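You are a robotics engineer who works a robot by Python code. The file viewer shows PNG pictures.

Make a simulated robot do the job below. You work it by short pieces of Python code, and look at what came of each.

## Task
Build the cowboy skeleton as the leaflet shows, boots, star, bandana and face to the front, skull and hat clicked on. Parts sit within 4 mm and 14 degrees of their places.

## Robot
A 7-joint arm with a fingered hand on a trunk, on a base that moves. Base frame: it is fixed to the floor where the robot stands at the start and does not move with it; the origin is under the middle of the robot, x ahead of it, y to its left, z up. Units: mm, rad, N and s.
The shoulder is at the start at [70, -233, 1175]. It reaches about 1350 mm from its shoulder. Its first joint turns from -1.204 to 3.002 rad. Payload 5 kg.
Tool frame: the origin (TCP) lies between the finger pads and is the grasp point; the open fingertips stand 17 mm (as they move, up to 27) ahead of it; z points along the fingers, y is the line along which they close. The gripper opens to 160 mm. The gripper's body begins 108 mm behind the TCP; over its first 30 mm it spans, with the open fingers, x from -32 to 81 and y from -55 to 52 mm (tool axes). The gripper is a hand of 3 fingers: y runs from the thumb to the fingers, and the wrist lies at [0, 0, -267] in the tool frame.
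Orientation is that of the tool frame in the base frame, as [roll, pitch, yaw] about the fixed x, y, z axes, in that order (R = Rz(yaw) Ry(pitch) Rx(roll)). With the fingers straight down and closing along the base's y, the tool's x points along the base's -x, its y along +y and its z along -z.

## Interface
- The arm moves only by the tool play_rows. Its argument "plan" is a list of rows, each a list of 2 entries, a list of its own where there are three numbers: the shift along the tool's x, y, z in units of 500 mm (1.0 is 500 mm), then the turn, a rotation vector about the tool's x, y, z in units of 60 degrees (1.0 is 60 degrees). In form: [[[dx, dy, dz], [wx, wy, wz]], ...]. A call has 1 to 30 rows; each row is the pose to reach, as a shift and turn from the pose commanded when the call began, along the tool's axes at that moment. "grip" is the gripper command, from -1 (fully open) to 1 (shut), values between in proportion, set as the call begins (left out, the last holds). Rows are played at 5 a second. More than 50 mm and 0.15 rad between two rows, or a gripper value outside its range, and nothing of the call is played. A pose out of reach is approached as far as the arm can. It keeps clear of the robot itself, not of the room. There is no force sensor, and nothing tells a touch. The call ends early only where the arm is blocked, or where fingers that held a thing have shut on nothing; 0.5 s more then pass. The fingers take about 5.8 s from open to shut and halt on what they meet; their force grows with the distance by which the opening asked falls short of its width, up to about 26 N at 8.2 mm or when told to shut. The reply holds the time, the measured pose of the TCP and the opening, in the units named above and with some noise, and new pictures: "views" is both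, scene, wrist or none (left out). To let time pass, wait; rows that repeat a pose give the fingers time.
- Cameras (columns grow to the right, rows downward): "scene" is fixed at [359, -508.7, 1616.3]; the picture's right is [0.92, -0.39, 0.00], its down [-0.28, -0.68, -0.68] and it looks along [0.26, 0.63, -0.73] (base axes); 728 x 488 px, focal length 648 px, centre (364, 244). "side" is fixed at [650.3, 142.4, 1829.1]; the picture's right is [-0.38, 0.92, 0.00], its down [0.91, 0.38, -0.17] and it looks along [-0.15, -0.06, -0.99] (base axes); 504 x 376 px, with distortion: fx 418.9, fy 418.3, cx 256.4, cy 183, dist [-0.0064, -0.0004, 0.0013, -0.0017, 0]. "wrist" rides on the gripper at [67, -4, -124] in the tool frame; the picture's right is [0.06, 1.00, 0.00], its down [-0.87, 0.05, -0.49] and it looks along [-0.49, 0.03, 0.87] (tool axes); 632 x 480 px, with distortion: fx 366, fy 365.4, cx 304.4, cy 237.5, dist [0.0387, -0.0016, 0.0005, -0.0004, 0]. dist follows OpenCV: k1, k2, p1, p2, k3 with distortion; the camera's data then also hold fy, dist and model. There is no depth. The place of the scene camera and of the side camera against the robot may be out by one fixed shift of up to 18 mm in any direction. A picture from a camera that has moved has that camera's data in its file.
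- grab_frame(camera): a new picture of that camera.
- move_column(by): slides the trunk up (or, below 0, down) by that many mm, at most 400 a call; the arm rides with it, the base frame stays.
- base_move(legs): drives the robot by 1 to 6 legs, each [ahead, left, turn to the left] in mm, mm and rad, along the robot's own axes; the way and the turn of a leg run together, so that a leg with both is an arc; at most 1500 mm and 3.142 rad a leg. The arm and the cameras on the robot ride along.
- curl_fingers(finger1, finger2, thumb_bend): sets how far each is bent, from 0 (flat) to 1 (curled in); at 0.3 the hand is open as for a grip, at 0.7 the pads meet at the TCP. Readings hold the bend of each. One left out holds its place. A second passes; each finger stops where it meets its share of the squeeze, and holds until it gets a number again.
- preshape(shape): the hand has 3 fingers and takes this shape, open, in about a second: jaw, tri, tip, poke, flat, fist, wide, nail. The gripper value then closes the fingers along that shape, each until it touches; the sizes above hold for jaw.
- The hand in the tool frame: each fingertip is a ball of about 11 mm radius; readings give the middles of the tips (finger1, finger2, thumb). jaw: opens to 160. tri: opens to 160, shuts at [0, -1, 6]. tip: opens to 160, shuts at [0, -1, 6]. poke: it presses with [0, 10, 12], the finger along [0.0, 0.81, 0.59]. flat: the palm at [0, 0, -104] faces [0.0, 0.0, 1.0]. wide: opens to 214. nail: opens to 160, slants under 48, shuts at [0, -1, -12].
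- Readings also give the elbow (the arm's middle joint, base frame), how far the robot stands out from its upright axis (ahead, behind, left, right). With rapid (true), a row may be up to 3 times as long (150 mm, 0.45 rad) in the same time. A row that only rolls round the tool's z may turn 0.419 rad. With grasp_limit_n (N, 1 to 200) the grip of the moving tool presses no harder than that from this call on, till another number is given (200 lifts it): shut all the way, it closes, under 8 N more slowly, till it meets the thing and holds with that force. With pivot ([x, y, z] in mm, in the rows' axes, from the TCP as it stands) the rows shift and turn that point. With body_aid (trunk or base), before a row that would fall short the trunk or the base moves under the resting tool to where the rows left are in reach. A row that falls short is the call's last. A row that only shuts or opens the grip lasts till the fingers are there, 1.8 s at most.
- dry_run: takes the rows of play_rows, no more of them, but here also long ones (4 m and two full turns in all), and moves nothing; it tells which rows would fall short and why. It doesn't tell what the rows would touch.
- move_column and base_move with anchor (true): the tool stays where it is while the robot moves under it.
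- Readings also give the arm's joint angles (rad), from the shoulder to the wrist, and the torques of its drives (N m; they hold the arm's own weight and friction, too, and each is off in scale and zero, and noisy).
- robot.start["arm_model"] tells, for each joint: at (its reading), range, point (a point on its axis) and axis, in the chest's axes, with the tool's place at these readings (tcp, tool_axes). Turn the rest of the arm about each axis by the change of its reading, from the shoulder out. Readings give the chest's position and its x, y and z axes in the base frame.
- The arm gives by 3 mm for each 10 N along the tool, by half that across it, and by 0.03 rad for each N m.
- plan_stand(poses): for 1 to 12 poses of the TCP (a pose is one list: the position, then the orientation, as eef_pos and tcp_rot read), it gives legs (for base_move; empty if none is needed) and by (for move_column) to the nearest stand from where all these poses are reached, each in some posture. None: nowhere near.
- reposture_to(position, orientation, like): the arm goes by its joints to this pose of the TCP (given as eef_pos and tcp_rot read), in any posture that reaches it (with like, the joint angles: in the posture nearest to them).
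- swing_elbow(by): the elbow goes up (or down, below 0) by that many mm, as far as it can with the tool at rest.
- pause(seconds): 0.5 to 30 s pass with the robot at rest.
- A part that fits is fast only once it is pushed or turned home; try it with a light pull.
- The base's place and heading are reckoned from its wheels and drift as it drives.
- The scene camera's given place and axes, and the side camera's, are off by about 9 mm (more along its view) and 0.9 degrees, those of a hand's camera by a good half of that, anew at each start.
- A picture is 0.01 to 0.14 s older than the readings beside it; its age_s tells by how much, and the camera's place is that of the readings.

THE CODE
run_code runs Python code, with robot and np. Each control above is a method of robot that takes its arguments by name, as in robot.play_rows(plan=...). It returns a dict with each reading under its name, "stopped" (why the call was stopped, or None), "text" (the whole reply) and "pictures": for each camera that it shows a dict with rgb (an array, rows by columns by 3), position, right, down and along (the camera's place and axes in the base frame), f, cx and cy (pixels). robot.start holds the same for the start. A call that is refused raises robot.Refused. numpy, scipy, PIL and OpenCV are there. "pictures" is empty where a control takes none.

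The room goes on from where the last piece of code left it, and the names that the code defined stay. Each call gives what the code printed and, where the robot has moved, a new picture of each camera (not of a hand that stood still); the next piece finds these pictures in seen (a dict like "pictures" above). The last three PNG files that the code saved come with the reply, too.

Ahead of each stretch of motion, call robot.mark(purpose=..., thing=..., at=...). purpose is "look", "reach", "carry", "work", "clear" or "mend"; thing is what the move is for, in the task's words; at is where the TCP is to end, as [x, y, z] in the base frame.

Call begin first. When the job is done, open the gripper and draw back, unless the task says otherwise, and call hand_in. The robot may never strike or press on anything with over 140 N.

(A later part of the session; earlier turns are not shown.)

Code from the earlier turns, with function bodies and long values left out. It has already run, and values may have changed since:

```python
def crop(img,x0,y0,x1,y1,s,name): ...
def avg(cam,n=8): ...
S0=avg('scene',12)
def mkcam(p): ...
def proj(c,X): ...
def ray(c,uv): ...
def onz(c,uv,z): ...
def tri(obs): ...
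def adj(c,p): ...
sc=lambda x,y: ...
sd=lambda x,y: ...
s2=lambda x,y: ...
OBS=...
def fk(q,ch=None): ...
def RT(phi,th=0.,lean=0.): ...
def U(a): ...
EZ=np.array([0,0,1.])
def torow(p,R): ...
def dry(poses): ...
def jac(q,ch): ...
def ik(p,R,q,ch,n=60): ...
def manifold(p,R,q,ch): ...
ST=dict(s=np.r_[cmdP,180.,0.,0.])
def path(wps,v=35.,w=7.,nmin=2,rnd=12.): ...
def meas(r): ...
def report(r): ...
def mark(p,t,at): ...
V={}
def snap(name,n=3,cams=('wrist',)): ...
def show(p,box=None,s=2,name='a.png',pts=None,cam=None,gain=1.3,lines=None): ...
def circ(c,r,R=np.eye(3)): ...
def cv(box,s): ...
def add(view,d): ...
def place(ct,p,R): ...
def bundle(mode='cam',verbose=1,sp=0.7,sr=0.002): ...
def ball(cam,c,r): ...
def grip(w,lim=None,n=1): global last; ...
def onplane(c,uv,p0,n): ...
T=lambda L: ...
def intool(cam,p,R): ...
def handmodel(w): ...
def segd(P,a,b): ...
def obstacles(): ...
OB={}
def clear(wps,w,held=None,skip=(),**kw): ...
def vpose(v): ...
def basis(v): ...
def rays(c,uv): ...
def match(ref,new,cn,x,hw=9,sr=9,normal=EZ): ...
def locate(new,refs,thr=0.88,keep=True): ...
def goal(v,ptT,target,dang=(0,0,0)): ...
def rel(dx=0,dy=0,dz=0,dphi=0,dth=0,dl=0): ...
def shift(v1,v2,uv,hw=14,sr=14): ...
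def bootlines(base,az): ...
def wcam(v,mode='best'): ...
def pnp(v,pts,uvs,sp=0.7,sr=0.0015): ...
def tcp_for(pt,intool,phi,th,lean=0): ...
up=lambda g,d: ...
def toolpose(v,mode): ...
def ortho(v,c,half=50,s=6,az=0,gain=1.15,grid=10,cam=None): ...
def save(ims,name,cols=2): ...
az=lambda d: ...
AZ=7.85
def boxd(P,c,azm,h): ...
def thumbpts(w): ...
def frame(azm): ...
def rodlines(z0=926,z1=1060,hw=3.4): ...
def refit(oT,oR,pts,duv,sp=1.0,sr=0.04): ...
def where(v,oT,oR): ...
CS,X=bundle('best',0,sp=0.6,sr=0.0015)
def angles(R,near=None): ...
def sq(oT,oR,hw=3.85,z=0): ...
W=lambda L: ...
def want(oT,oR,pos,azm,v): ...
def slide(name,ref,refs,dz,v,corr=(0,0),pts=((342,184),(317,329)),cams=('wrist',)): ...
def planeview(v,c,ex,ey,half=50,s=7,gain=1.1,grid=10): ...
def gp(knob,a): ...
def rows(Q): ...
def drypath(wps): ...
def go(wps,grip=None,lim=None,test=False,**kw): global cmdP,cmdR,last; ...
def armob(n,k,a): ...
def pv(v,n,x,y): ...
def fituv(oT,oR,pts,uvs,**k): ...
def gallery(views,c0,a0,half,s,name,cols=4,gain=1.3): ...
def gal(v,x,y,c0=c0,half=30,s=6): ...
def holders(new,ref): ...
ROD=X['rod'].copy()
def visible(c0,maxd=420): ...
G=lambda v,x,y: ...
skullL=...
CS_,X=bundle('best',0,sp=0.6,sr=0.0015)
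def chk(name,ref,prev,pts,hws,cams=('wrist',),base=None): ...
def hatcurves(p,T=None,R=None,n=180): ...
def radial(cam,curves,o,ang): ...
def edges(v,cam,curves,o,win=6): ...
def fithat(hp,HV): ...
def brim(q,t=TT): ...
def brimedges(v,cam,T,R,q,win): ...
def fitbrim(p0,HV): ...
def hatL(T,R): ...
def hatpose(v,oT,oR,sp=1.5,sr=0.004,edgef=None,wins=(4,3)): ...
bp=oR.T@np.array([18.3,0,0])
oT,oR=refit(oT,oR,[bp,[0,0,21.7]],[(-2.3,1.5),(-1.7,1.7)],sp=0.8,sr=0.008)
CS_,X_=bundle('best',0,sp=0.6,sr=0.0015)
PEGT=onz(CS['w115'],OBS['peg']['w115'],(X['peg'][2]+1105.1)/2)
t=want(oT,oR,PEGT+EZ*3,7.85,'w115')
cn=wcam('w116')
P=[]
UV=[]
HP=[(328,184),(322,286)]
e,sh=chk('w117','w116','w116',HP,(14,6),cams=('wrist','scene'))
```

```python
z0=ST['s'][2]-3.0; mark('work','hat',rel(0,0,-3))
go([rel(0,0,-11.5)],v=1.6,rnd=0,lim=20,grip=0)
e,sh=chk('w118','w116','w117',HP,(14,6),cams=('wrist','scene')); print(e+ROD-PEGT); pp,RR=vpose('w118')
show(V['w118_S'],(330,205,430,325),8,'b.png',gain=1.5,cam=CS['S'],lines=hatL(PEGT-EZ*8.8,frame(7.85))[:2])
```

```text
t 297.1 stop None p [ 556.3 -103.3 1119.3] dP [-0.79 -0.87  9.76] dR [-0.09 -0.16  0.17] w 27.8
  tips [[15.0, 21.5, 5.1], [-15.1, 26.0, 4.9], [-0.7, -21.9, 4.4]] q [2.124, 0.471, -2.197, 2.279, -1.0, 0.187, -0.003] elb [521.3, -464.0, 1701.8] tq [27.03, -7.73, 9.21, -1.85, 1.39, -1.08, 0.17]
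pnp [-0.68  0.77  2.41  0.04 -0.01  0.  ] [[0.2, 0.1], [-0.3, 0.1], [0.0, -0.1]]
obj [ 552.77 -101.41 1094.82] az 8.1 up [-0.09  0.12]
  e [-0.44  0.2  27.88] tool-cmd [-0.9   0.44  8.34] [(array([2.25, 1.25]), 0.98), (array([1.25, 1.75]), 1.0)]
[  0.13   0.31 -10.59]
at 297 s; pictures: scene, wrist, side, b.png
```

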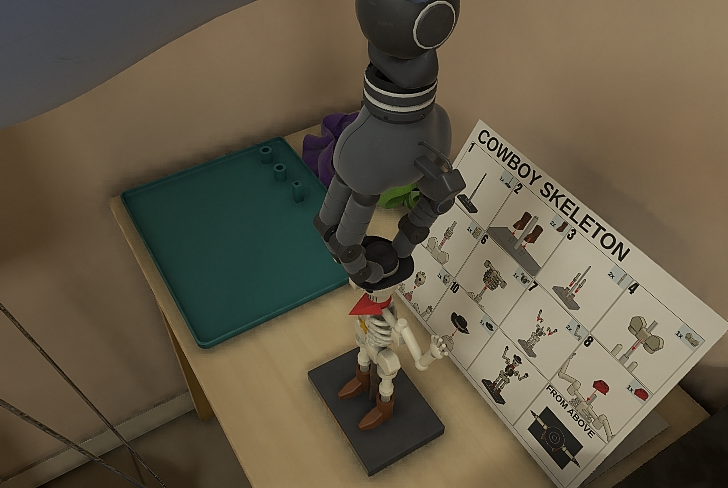

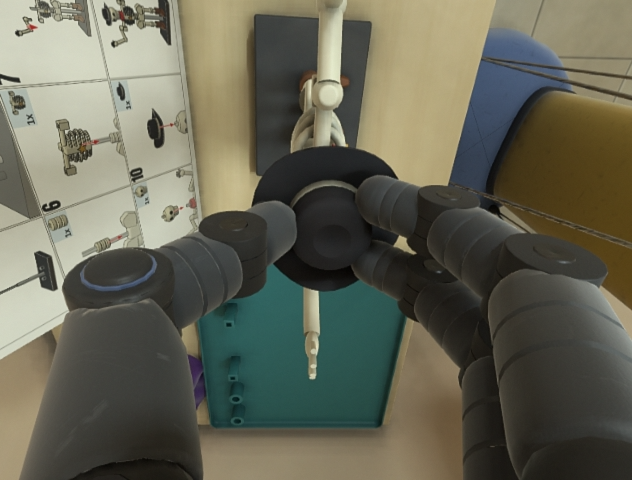

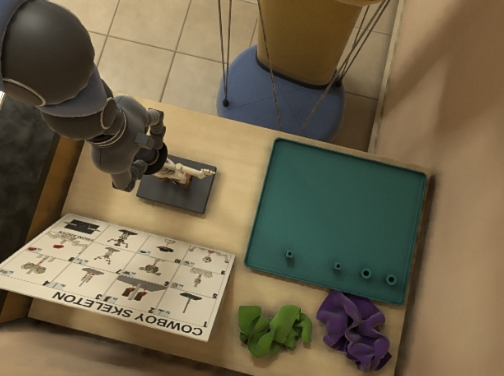

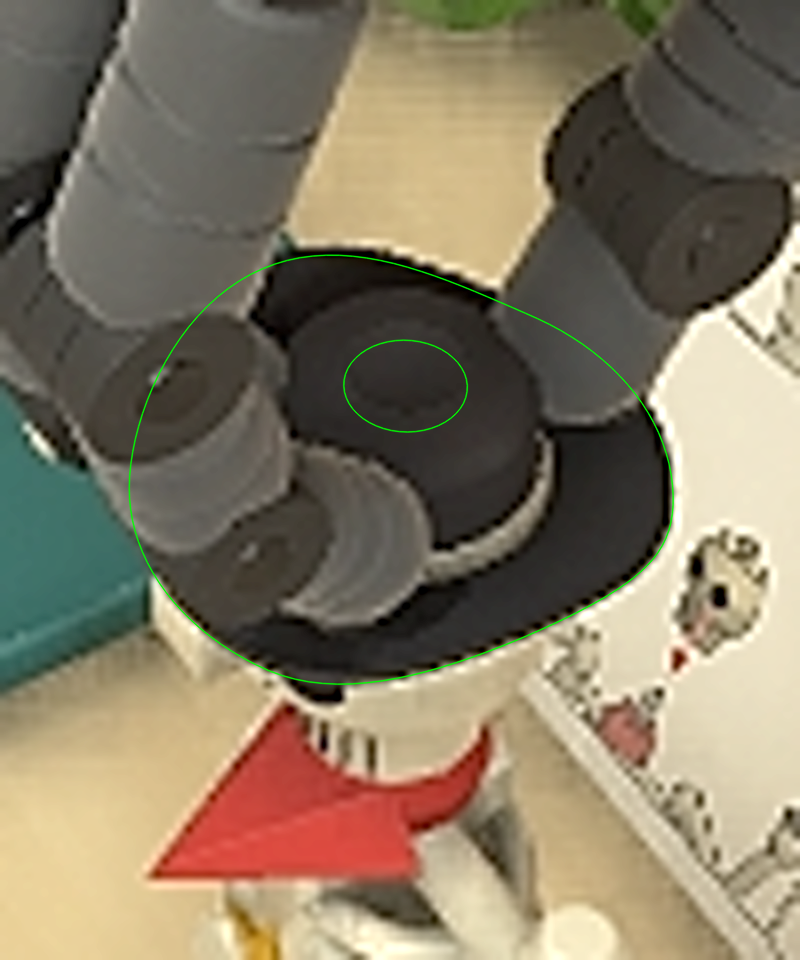

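```python
go([rel(0,0,z0-ST['s'][2])],v=4,rnd=0)
grip(0,2,n=1)
snap('w119a',3,cams=('wrist','scene'))
go([rel(0,0,4.5)],v=1.5,rnd=0)
e,sh=chk('w119','w119a','w117',HP,(14,6),cams=('wrist','scene')); print(e+ROD-PEGT)
print([shift('w118_S','w119_S',q,hw=5,sr=5) for q in [(410,275),(372,290),(360,274)]])
show(V['w119_S'],(330,205,430,325),8,'b.png',gain=1.5,cam=CS['S'],lines=hatL(PEGT-EZ*8.8,frame(7.85))[:2])
```

```text
t 298.3 stop None p [ 555.7 -103.5 1121.5] dP [-1.39 -1.07  3.46] dR [-0.09 -0.16  0.17] w 27.5
  tips [[15.5, 22.0, 6.6], [-15.4, 25.3, 6.0], [-0.7, -21.9, 4.4]] q [2.126, 0.473, -2.194, 2.285, -1.002, 0.187, 0.0] elb [519.5, -459.7, 1705.0] tq [37.38, -4.93, 14.02, -2.68, 0.53, -0.27, 0.26]
t 299.0 stop None p [ 555.5 -103.5 1121.9] dP [-1.59 -1.07  3.86] dR [-0.08 -0.22  0.17] w 27.5
  tips [[15.1, 22.7, 5.8], [-15.4, 25.3, 6.0], [-0.5, -23.1, 4.2]] q [2.126, 0.473, -2.194, 2.286, -1.002, 0.185, 0.002] elb [519.5, -459.7, 1705.0] tq [35.18, -6.1, 13.17, -3.56, 0.64, -0.39, 0.31]
  bend [0.64, 0.63, 0.64]
t 300.5 stop None p [ 556.1 -103.  1124.1] dP [-0.99 -0.57  1.56] dR [-0.01 -0.27  0.11] w 27.6
  tips [[14.9, 24.0, 5.6], [-15.3, 26.1, 5.7], [0.3, -24.7, 4.8]] q [2.131, 0.475, -2.19, 2.288, -1.004, 0.19, 0.003] elb [516.3, -461.5, 1706.1] tq [38.73, -4.01, 14.71, -3.6, 0.41, -0.17, 0.16]
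pnp [-0.71  0.44 -0.82  0.09  0.01 -0.  ] [[0.0, 0.1], [-0.1, 0.1], [0.0, -0.1]]
obj [ 552.62 -101.59 1100.12] az 8.03 up [-0.18 -0.  ]
  e [-0.59  0.01 33.18] tool-cmd [-1.1   0.21  0.64] [(array([-0.5, -2.5]), 0.99), (array([ 0.  , -3.25]), 1.0)]
[-0.02  0.13 -5.29]
[(array([0., 0.]), 1.0), (array([0., 0.]), 1.0), (array([-1.  , -2.25]), 0.93)]
at 301 s; pictures: scene, wrist, side, b.png
```

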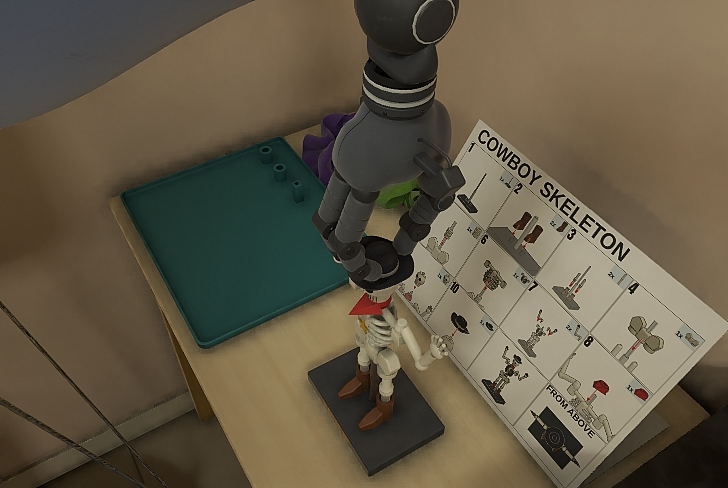

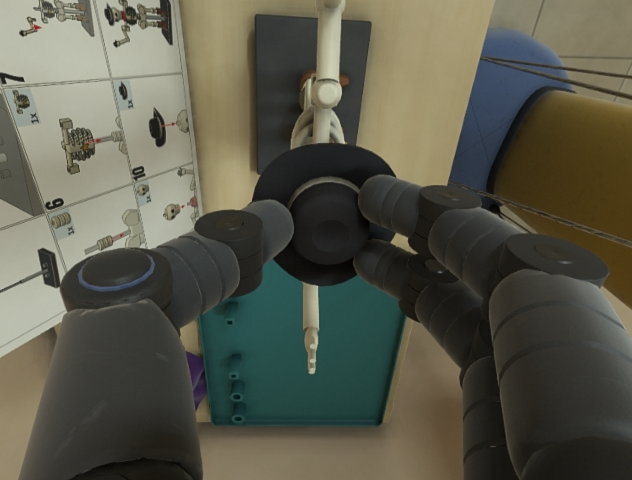

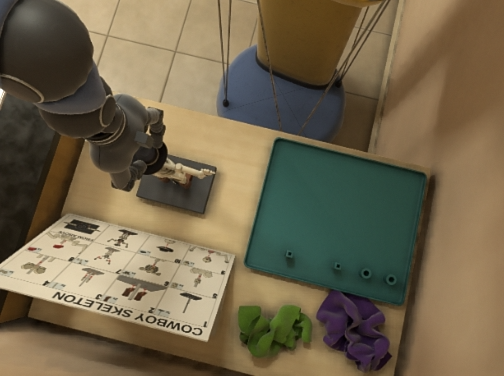

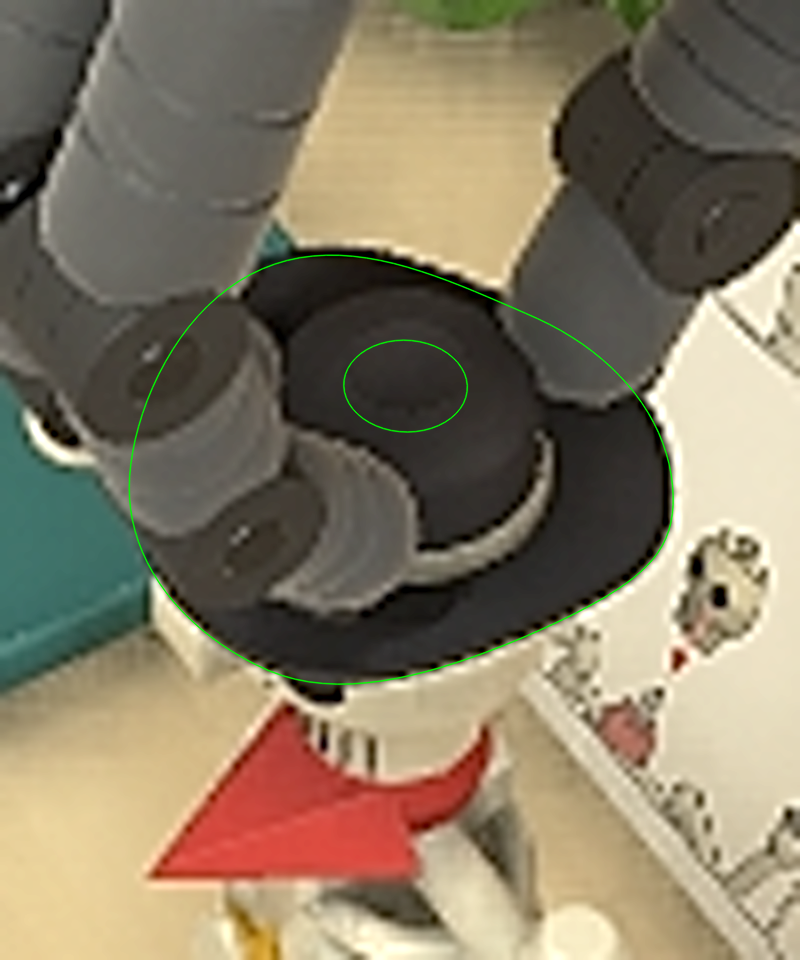

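```python
t1=rel(-6,40,105); OB['hat']=(PEGT+EZ*0,PEGT+EZ*1,19)
if drypath([rel(0,0,35),t1]):
    mark('clear','hat',t1); grip(56,10,n=1); go([rel(0,0,35),t1],grip=100,v=22,rnd=10)
    snap('w120',6,cams=('wrist','scene','side')); locate('w120',{'w115':['c2']},keep=False)
    show(V['w120_S'],(290,180,480,480),4,'a.png',gain=1.4)
    show(V['w120'],(220,0,440,240),4,'b.png',gain=1.3,cam=CS['w120'],lines=hatL(PEGT-EZ*8,frame(7.85))[:1])
```

```text
5 every row is in reach
t 301.9 stop None p [ 556.5 -102.8 1124.6] dP [-0.59 -0.37  2.06] dR [-0.01 -0.27  0.06] w 55.0
  tips [[14.8, 38.5, 6.8], [-15.8, 39.4, 7.3], [0.1, -40.4, 5.3]] q [2.131, 0.475, -2.19, 2.288, -1.004, 0.19, 0.003] elb [516.3, -461.5, 1706.1] tq [36.72, -4.6, 13.81, -3.28, 0.2, -0.03, 0.1]
  bend [0.56, 0.56, 0.56]
t 303.8 stop None p [ 548.9  -61.8 1229.3] dP [-2.19  0.63  1.76] dR [-0.01 -0.27  0.06] w 98.7
  tips [[14.3, 60.4, 5.4], [-14.5, 59.8, 6.5], [-0.5, -62.2, 4.8]] q [2.274, 0.442, -2.079, 2.276, -1.035, 0.394, 0.072] elb [480.1, -445.9, 1774.3] tq [35.04, -4.98, 13.49, -6.59, 0.11, -0.05, 0.32]
[('c2', 0.99)]
pnp [ 0.03 -0.18 -0.04 -0.02 -0.   -0.  ] [[0.0, -0.1]]
at 304 s; pictures: scene, wrist, side, a.png, b.png
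```

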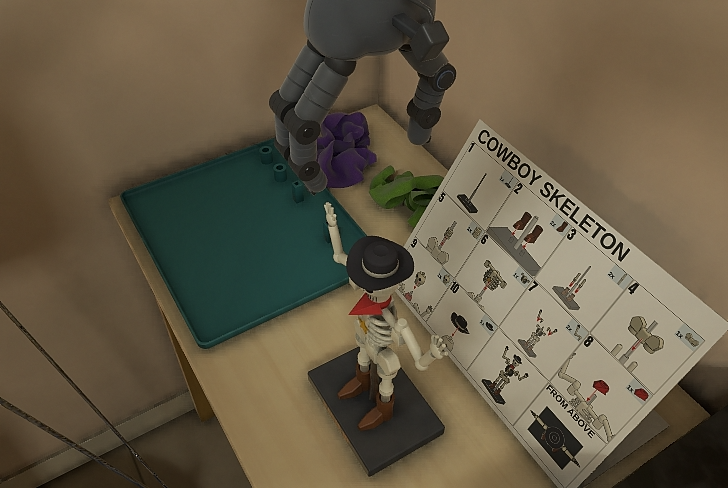

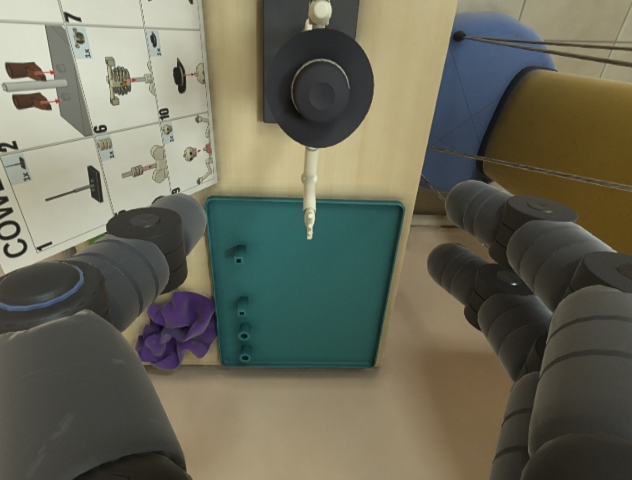

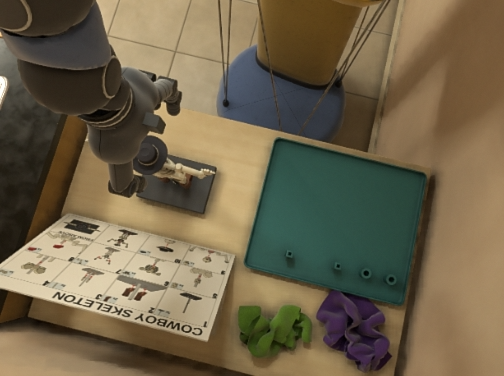

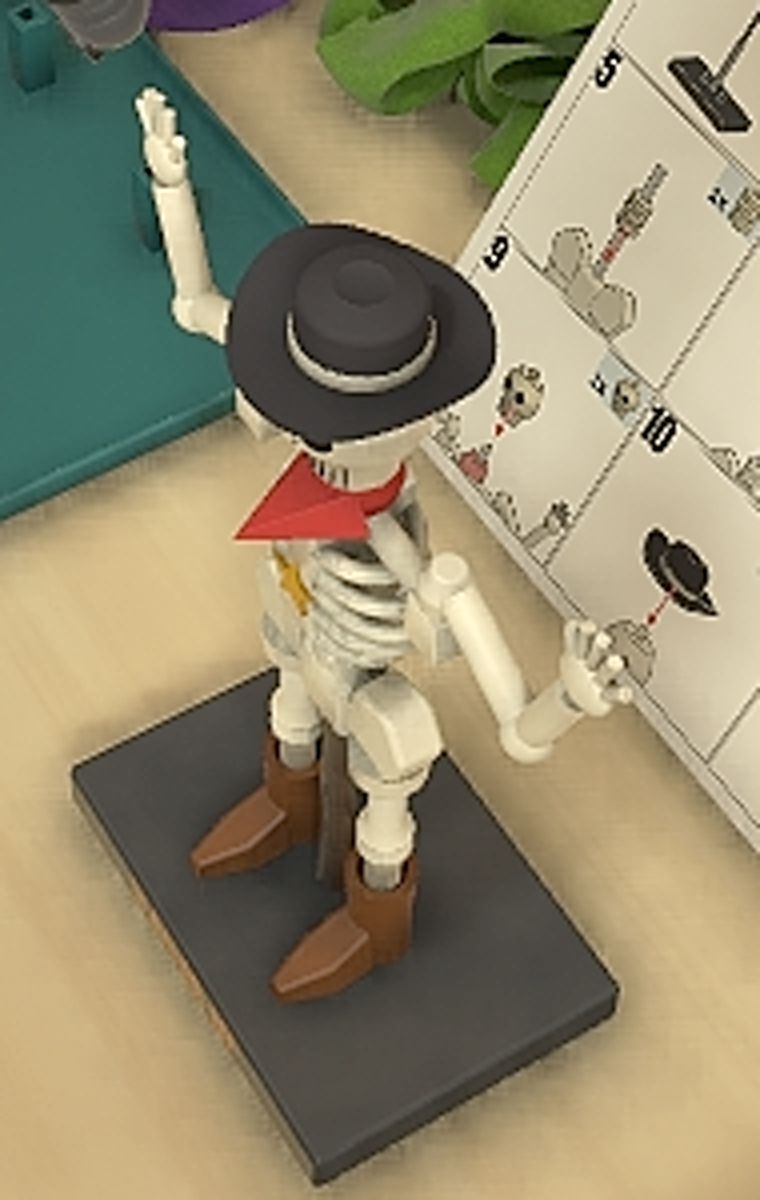

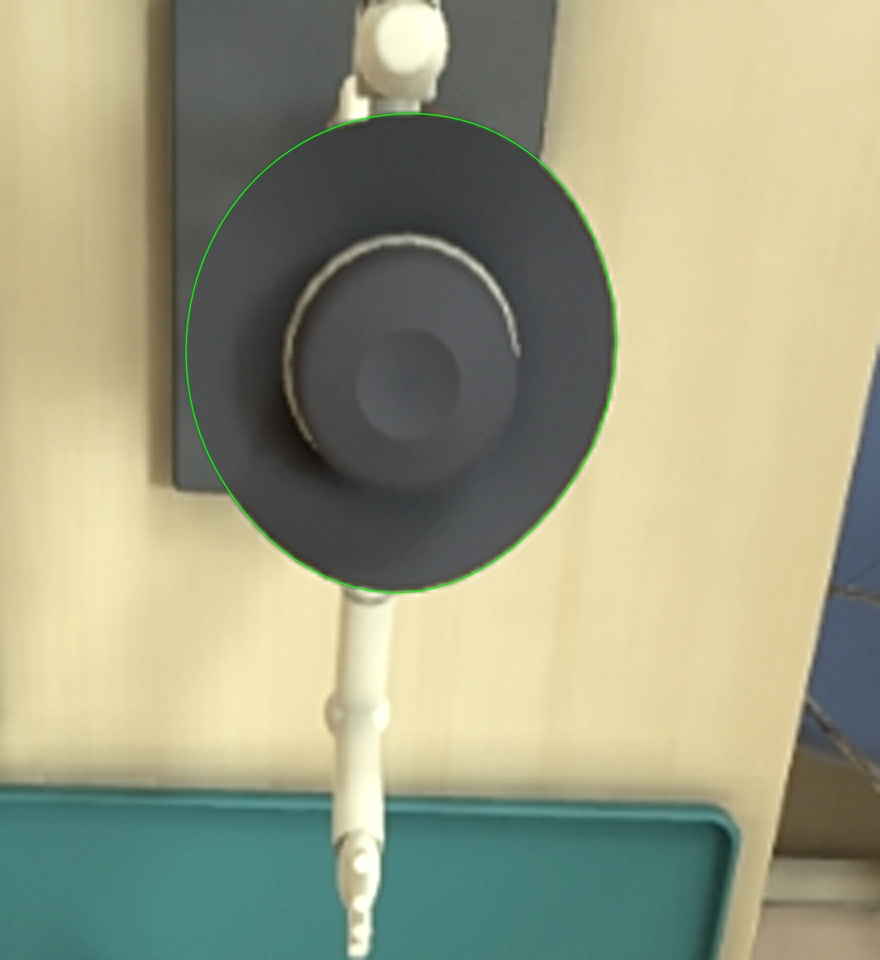

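```python
cS_=cv((290,180),4)
kR=tri([(CS['S'],cS_(450,571)),(CS['w120'],cv((220,0),4)(406,36)),(CS['w103'],cv((250,100),6)(28,463))])
kL=tri([(CS['S'],cv((320,190),8)(293,598)),(CS['w99'],cv((250,40),5)(709,418)),(CS['w96'],cv((250,110),6)(1062,300))])
print('knob tops rel. sockets',(kR-X['sR']).round(1),(kL-X['sL']).round(1))
V['S0']=S0
print({n:shift('S0','w120_S',q,hw=9,sr=8) for n,q in {'plate':(370,472),'plate2':(311,373),'tray':(205,345),'leaflet':(480,125),'leaflet2':(570,440),'purple':(352,130),'green':(385,190)}.items()})
nl=-U(8.6)*np.cos(np.radians(30.5))+EZ*np.sin(np.radians(30.5)); ex=-U(98.6); ey=np.cross(nl,ex)
ims=[]
for v,uv,h in [('w65',(48,88),50),('w59',(502,163),50),('w59',(555,32),50),('w96',(286,318),50)]:
    if v not in CS: CS[v]=wcam(v)
    c0=onplane(CS[v],uv,[660,100,799],nl); ims.append(planeview(v,c0,ex,ey,half=h,s=6,grid=h,gain=1.15))
save(ims,'a.png')
```

```text
knob tops rel. sockets [-0.2 -1.4 14.5] [-1.2  1.6 15.4]
{'plate': (array([0., 0.]), 1.0), 'plate2': (array([0., 0.]), 0.99), 'tray': (array([-0.25,  0.25]), 0.98), 'leaflet': (array([0., 0.]), 0.97), 'leaflet2': (array([0., 0.]), 1.0), 'purple': (array([0., 0.]), 0.94), 'green': (array([0., 0.]), 0.98)}
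at 304 s; pictures: a.png
```

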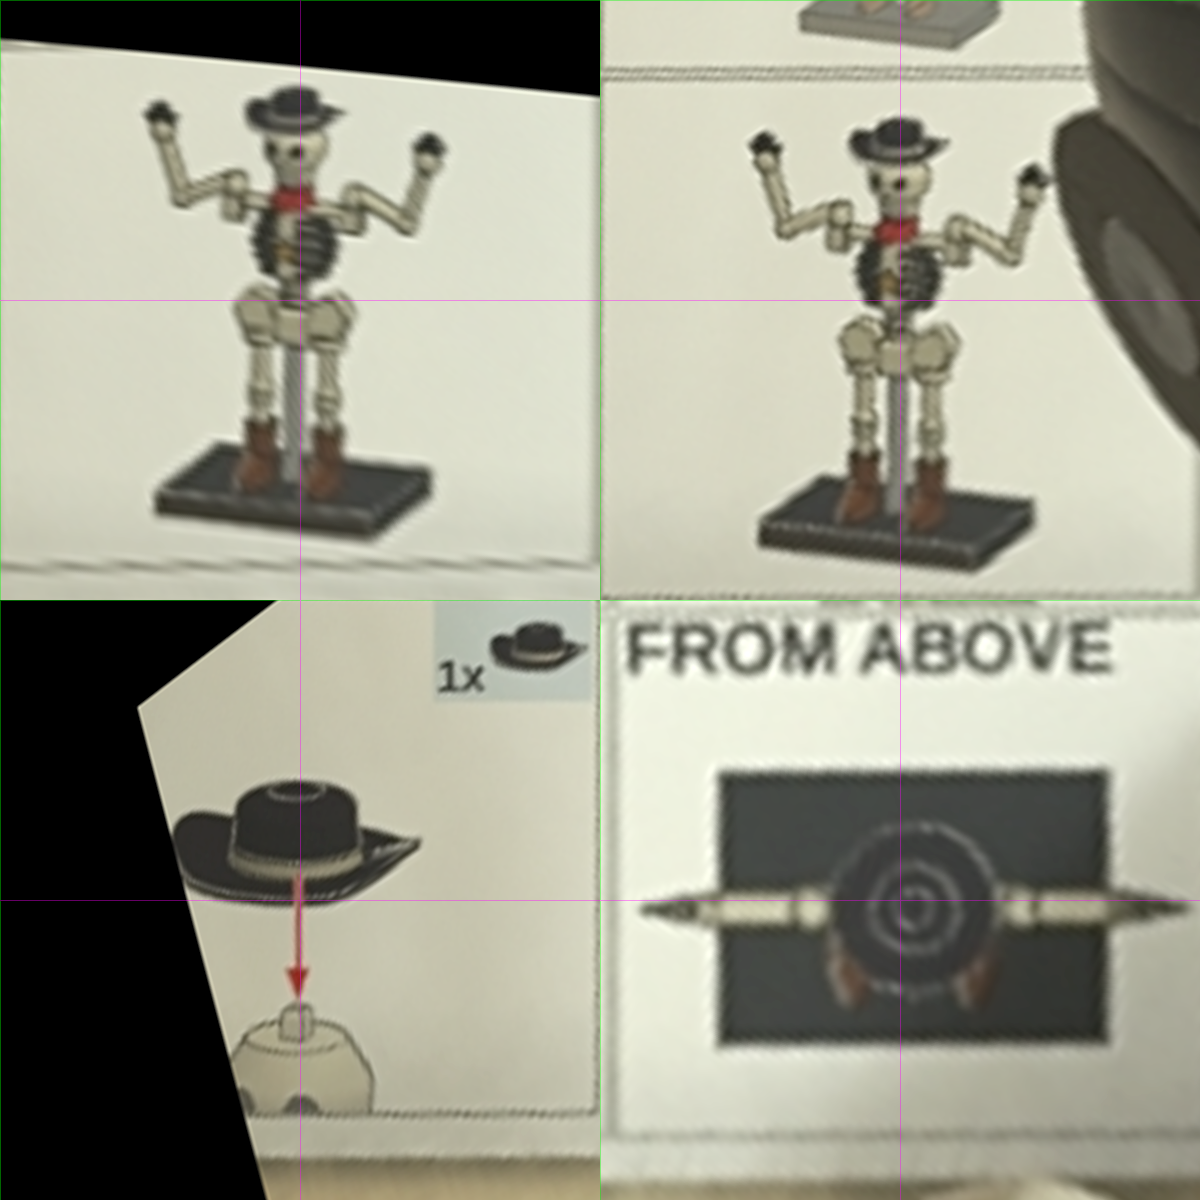

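Request:
hand_in()

```text
Handed in.
```

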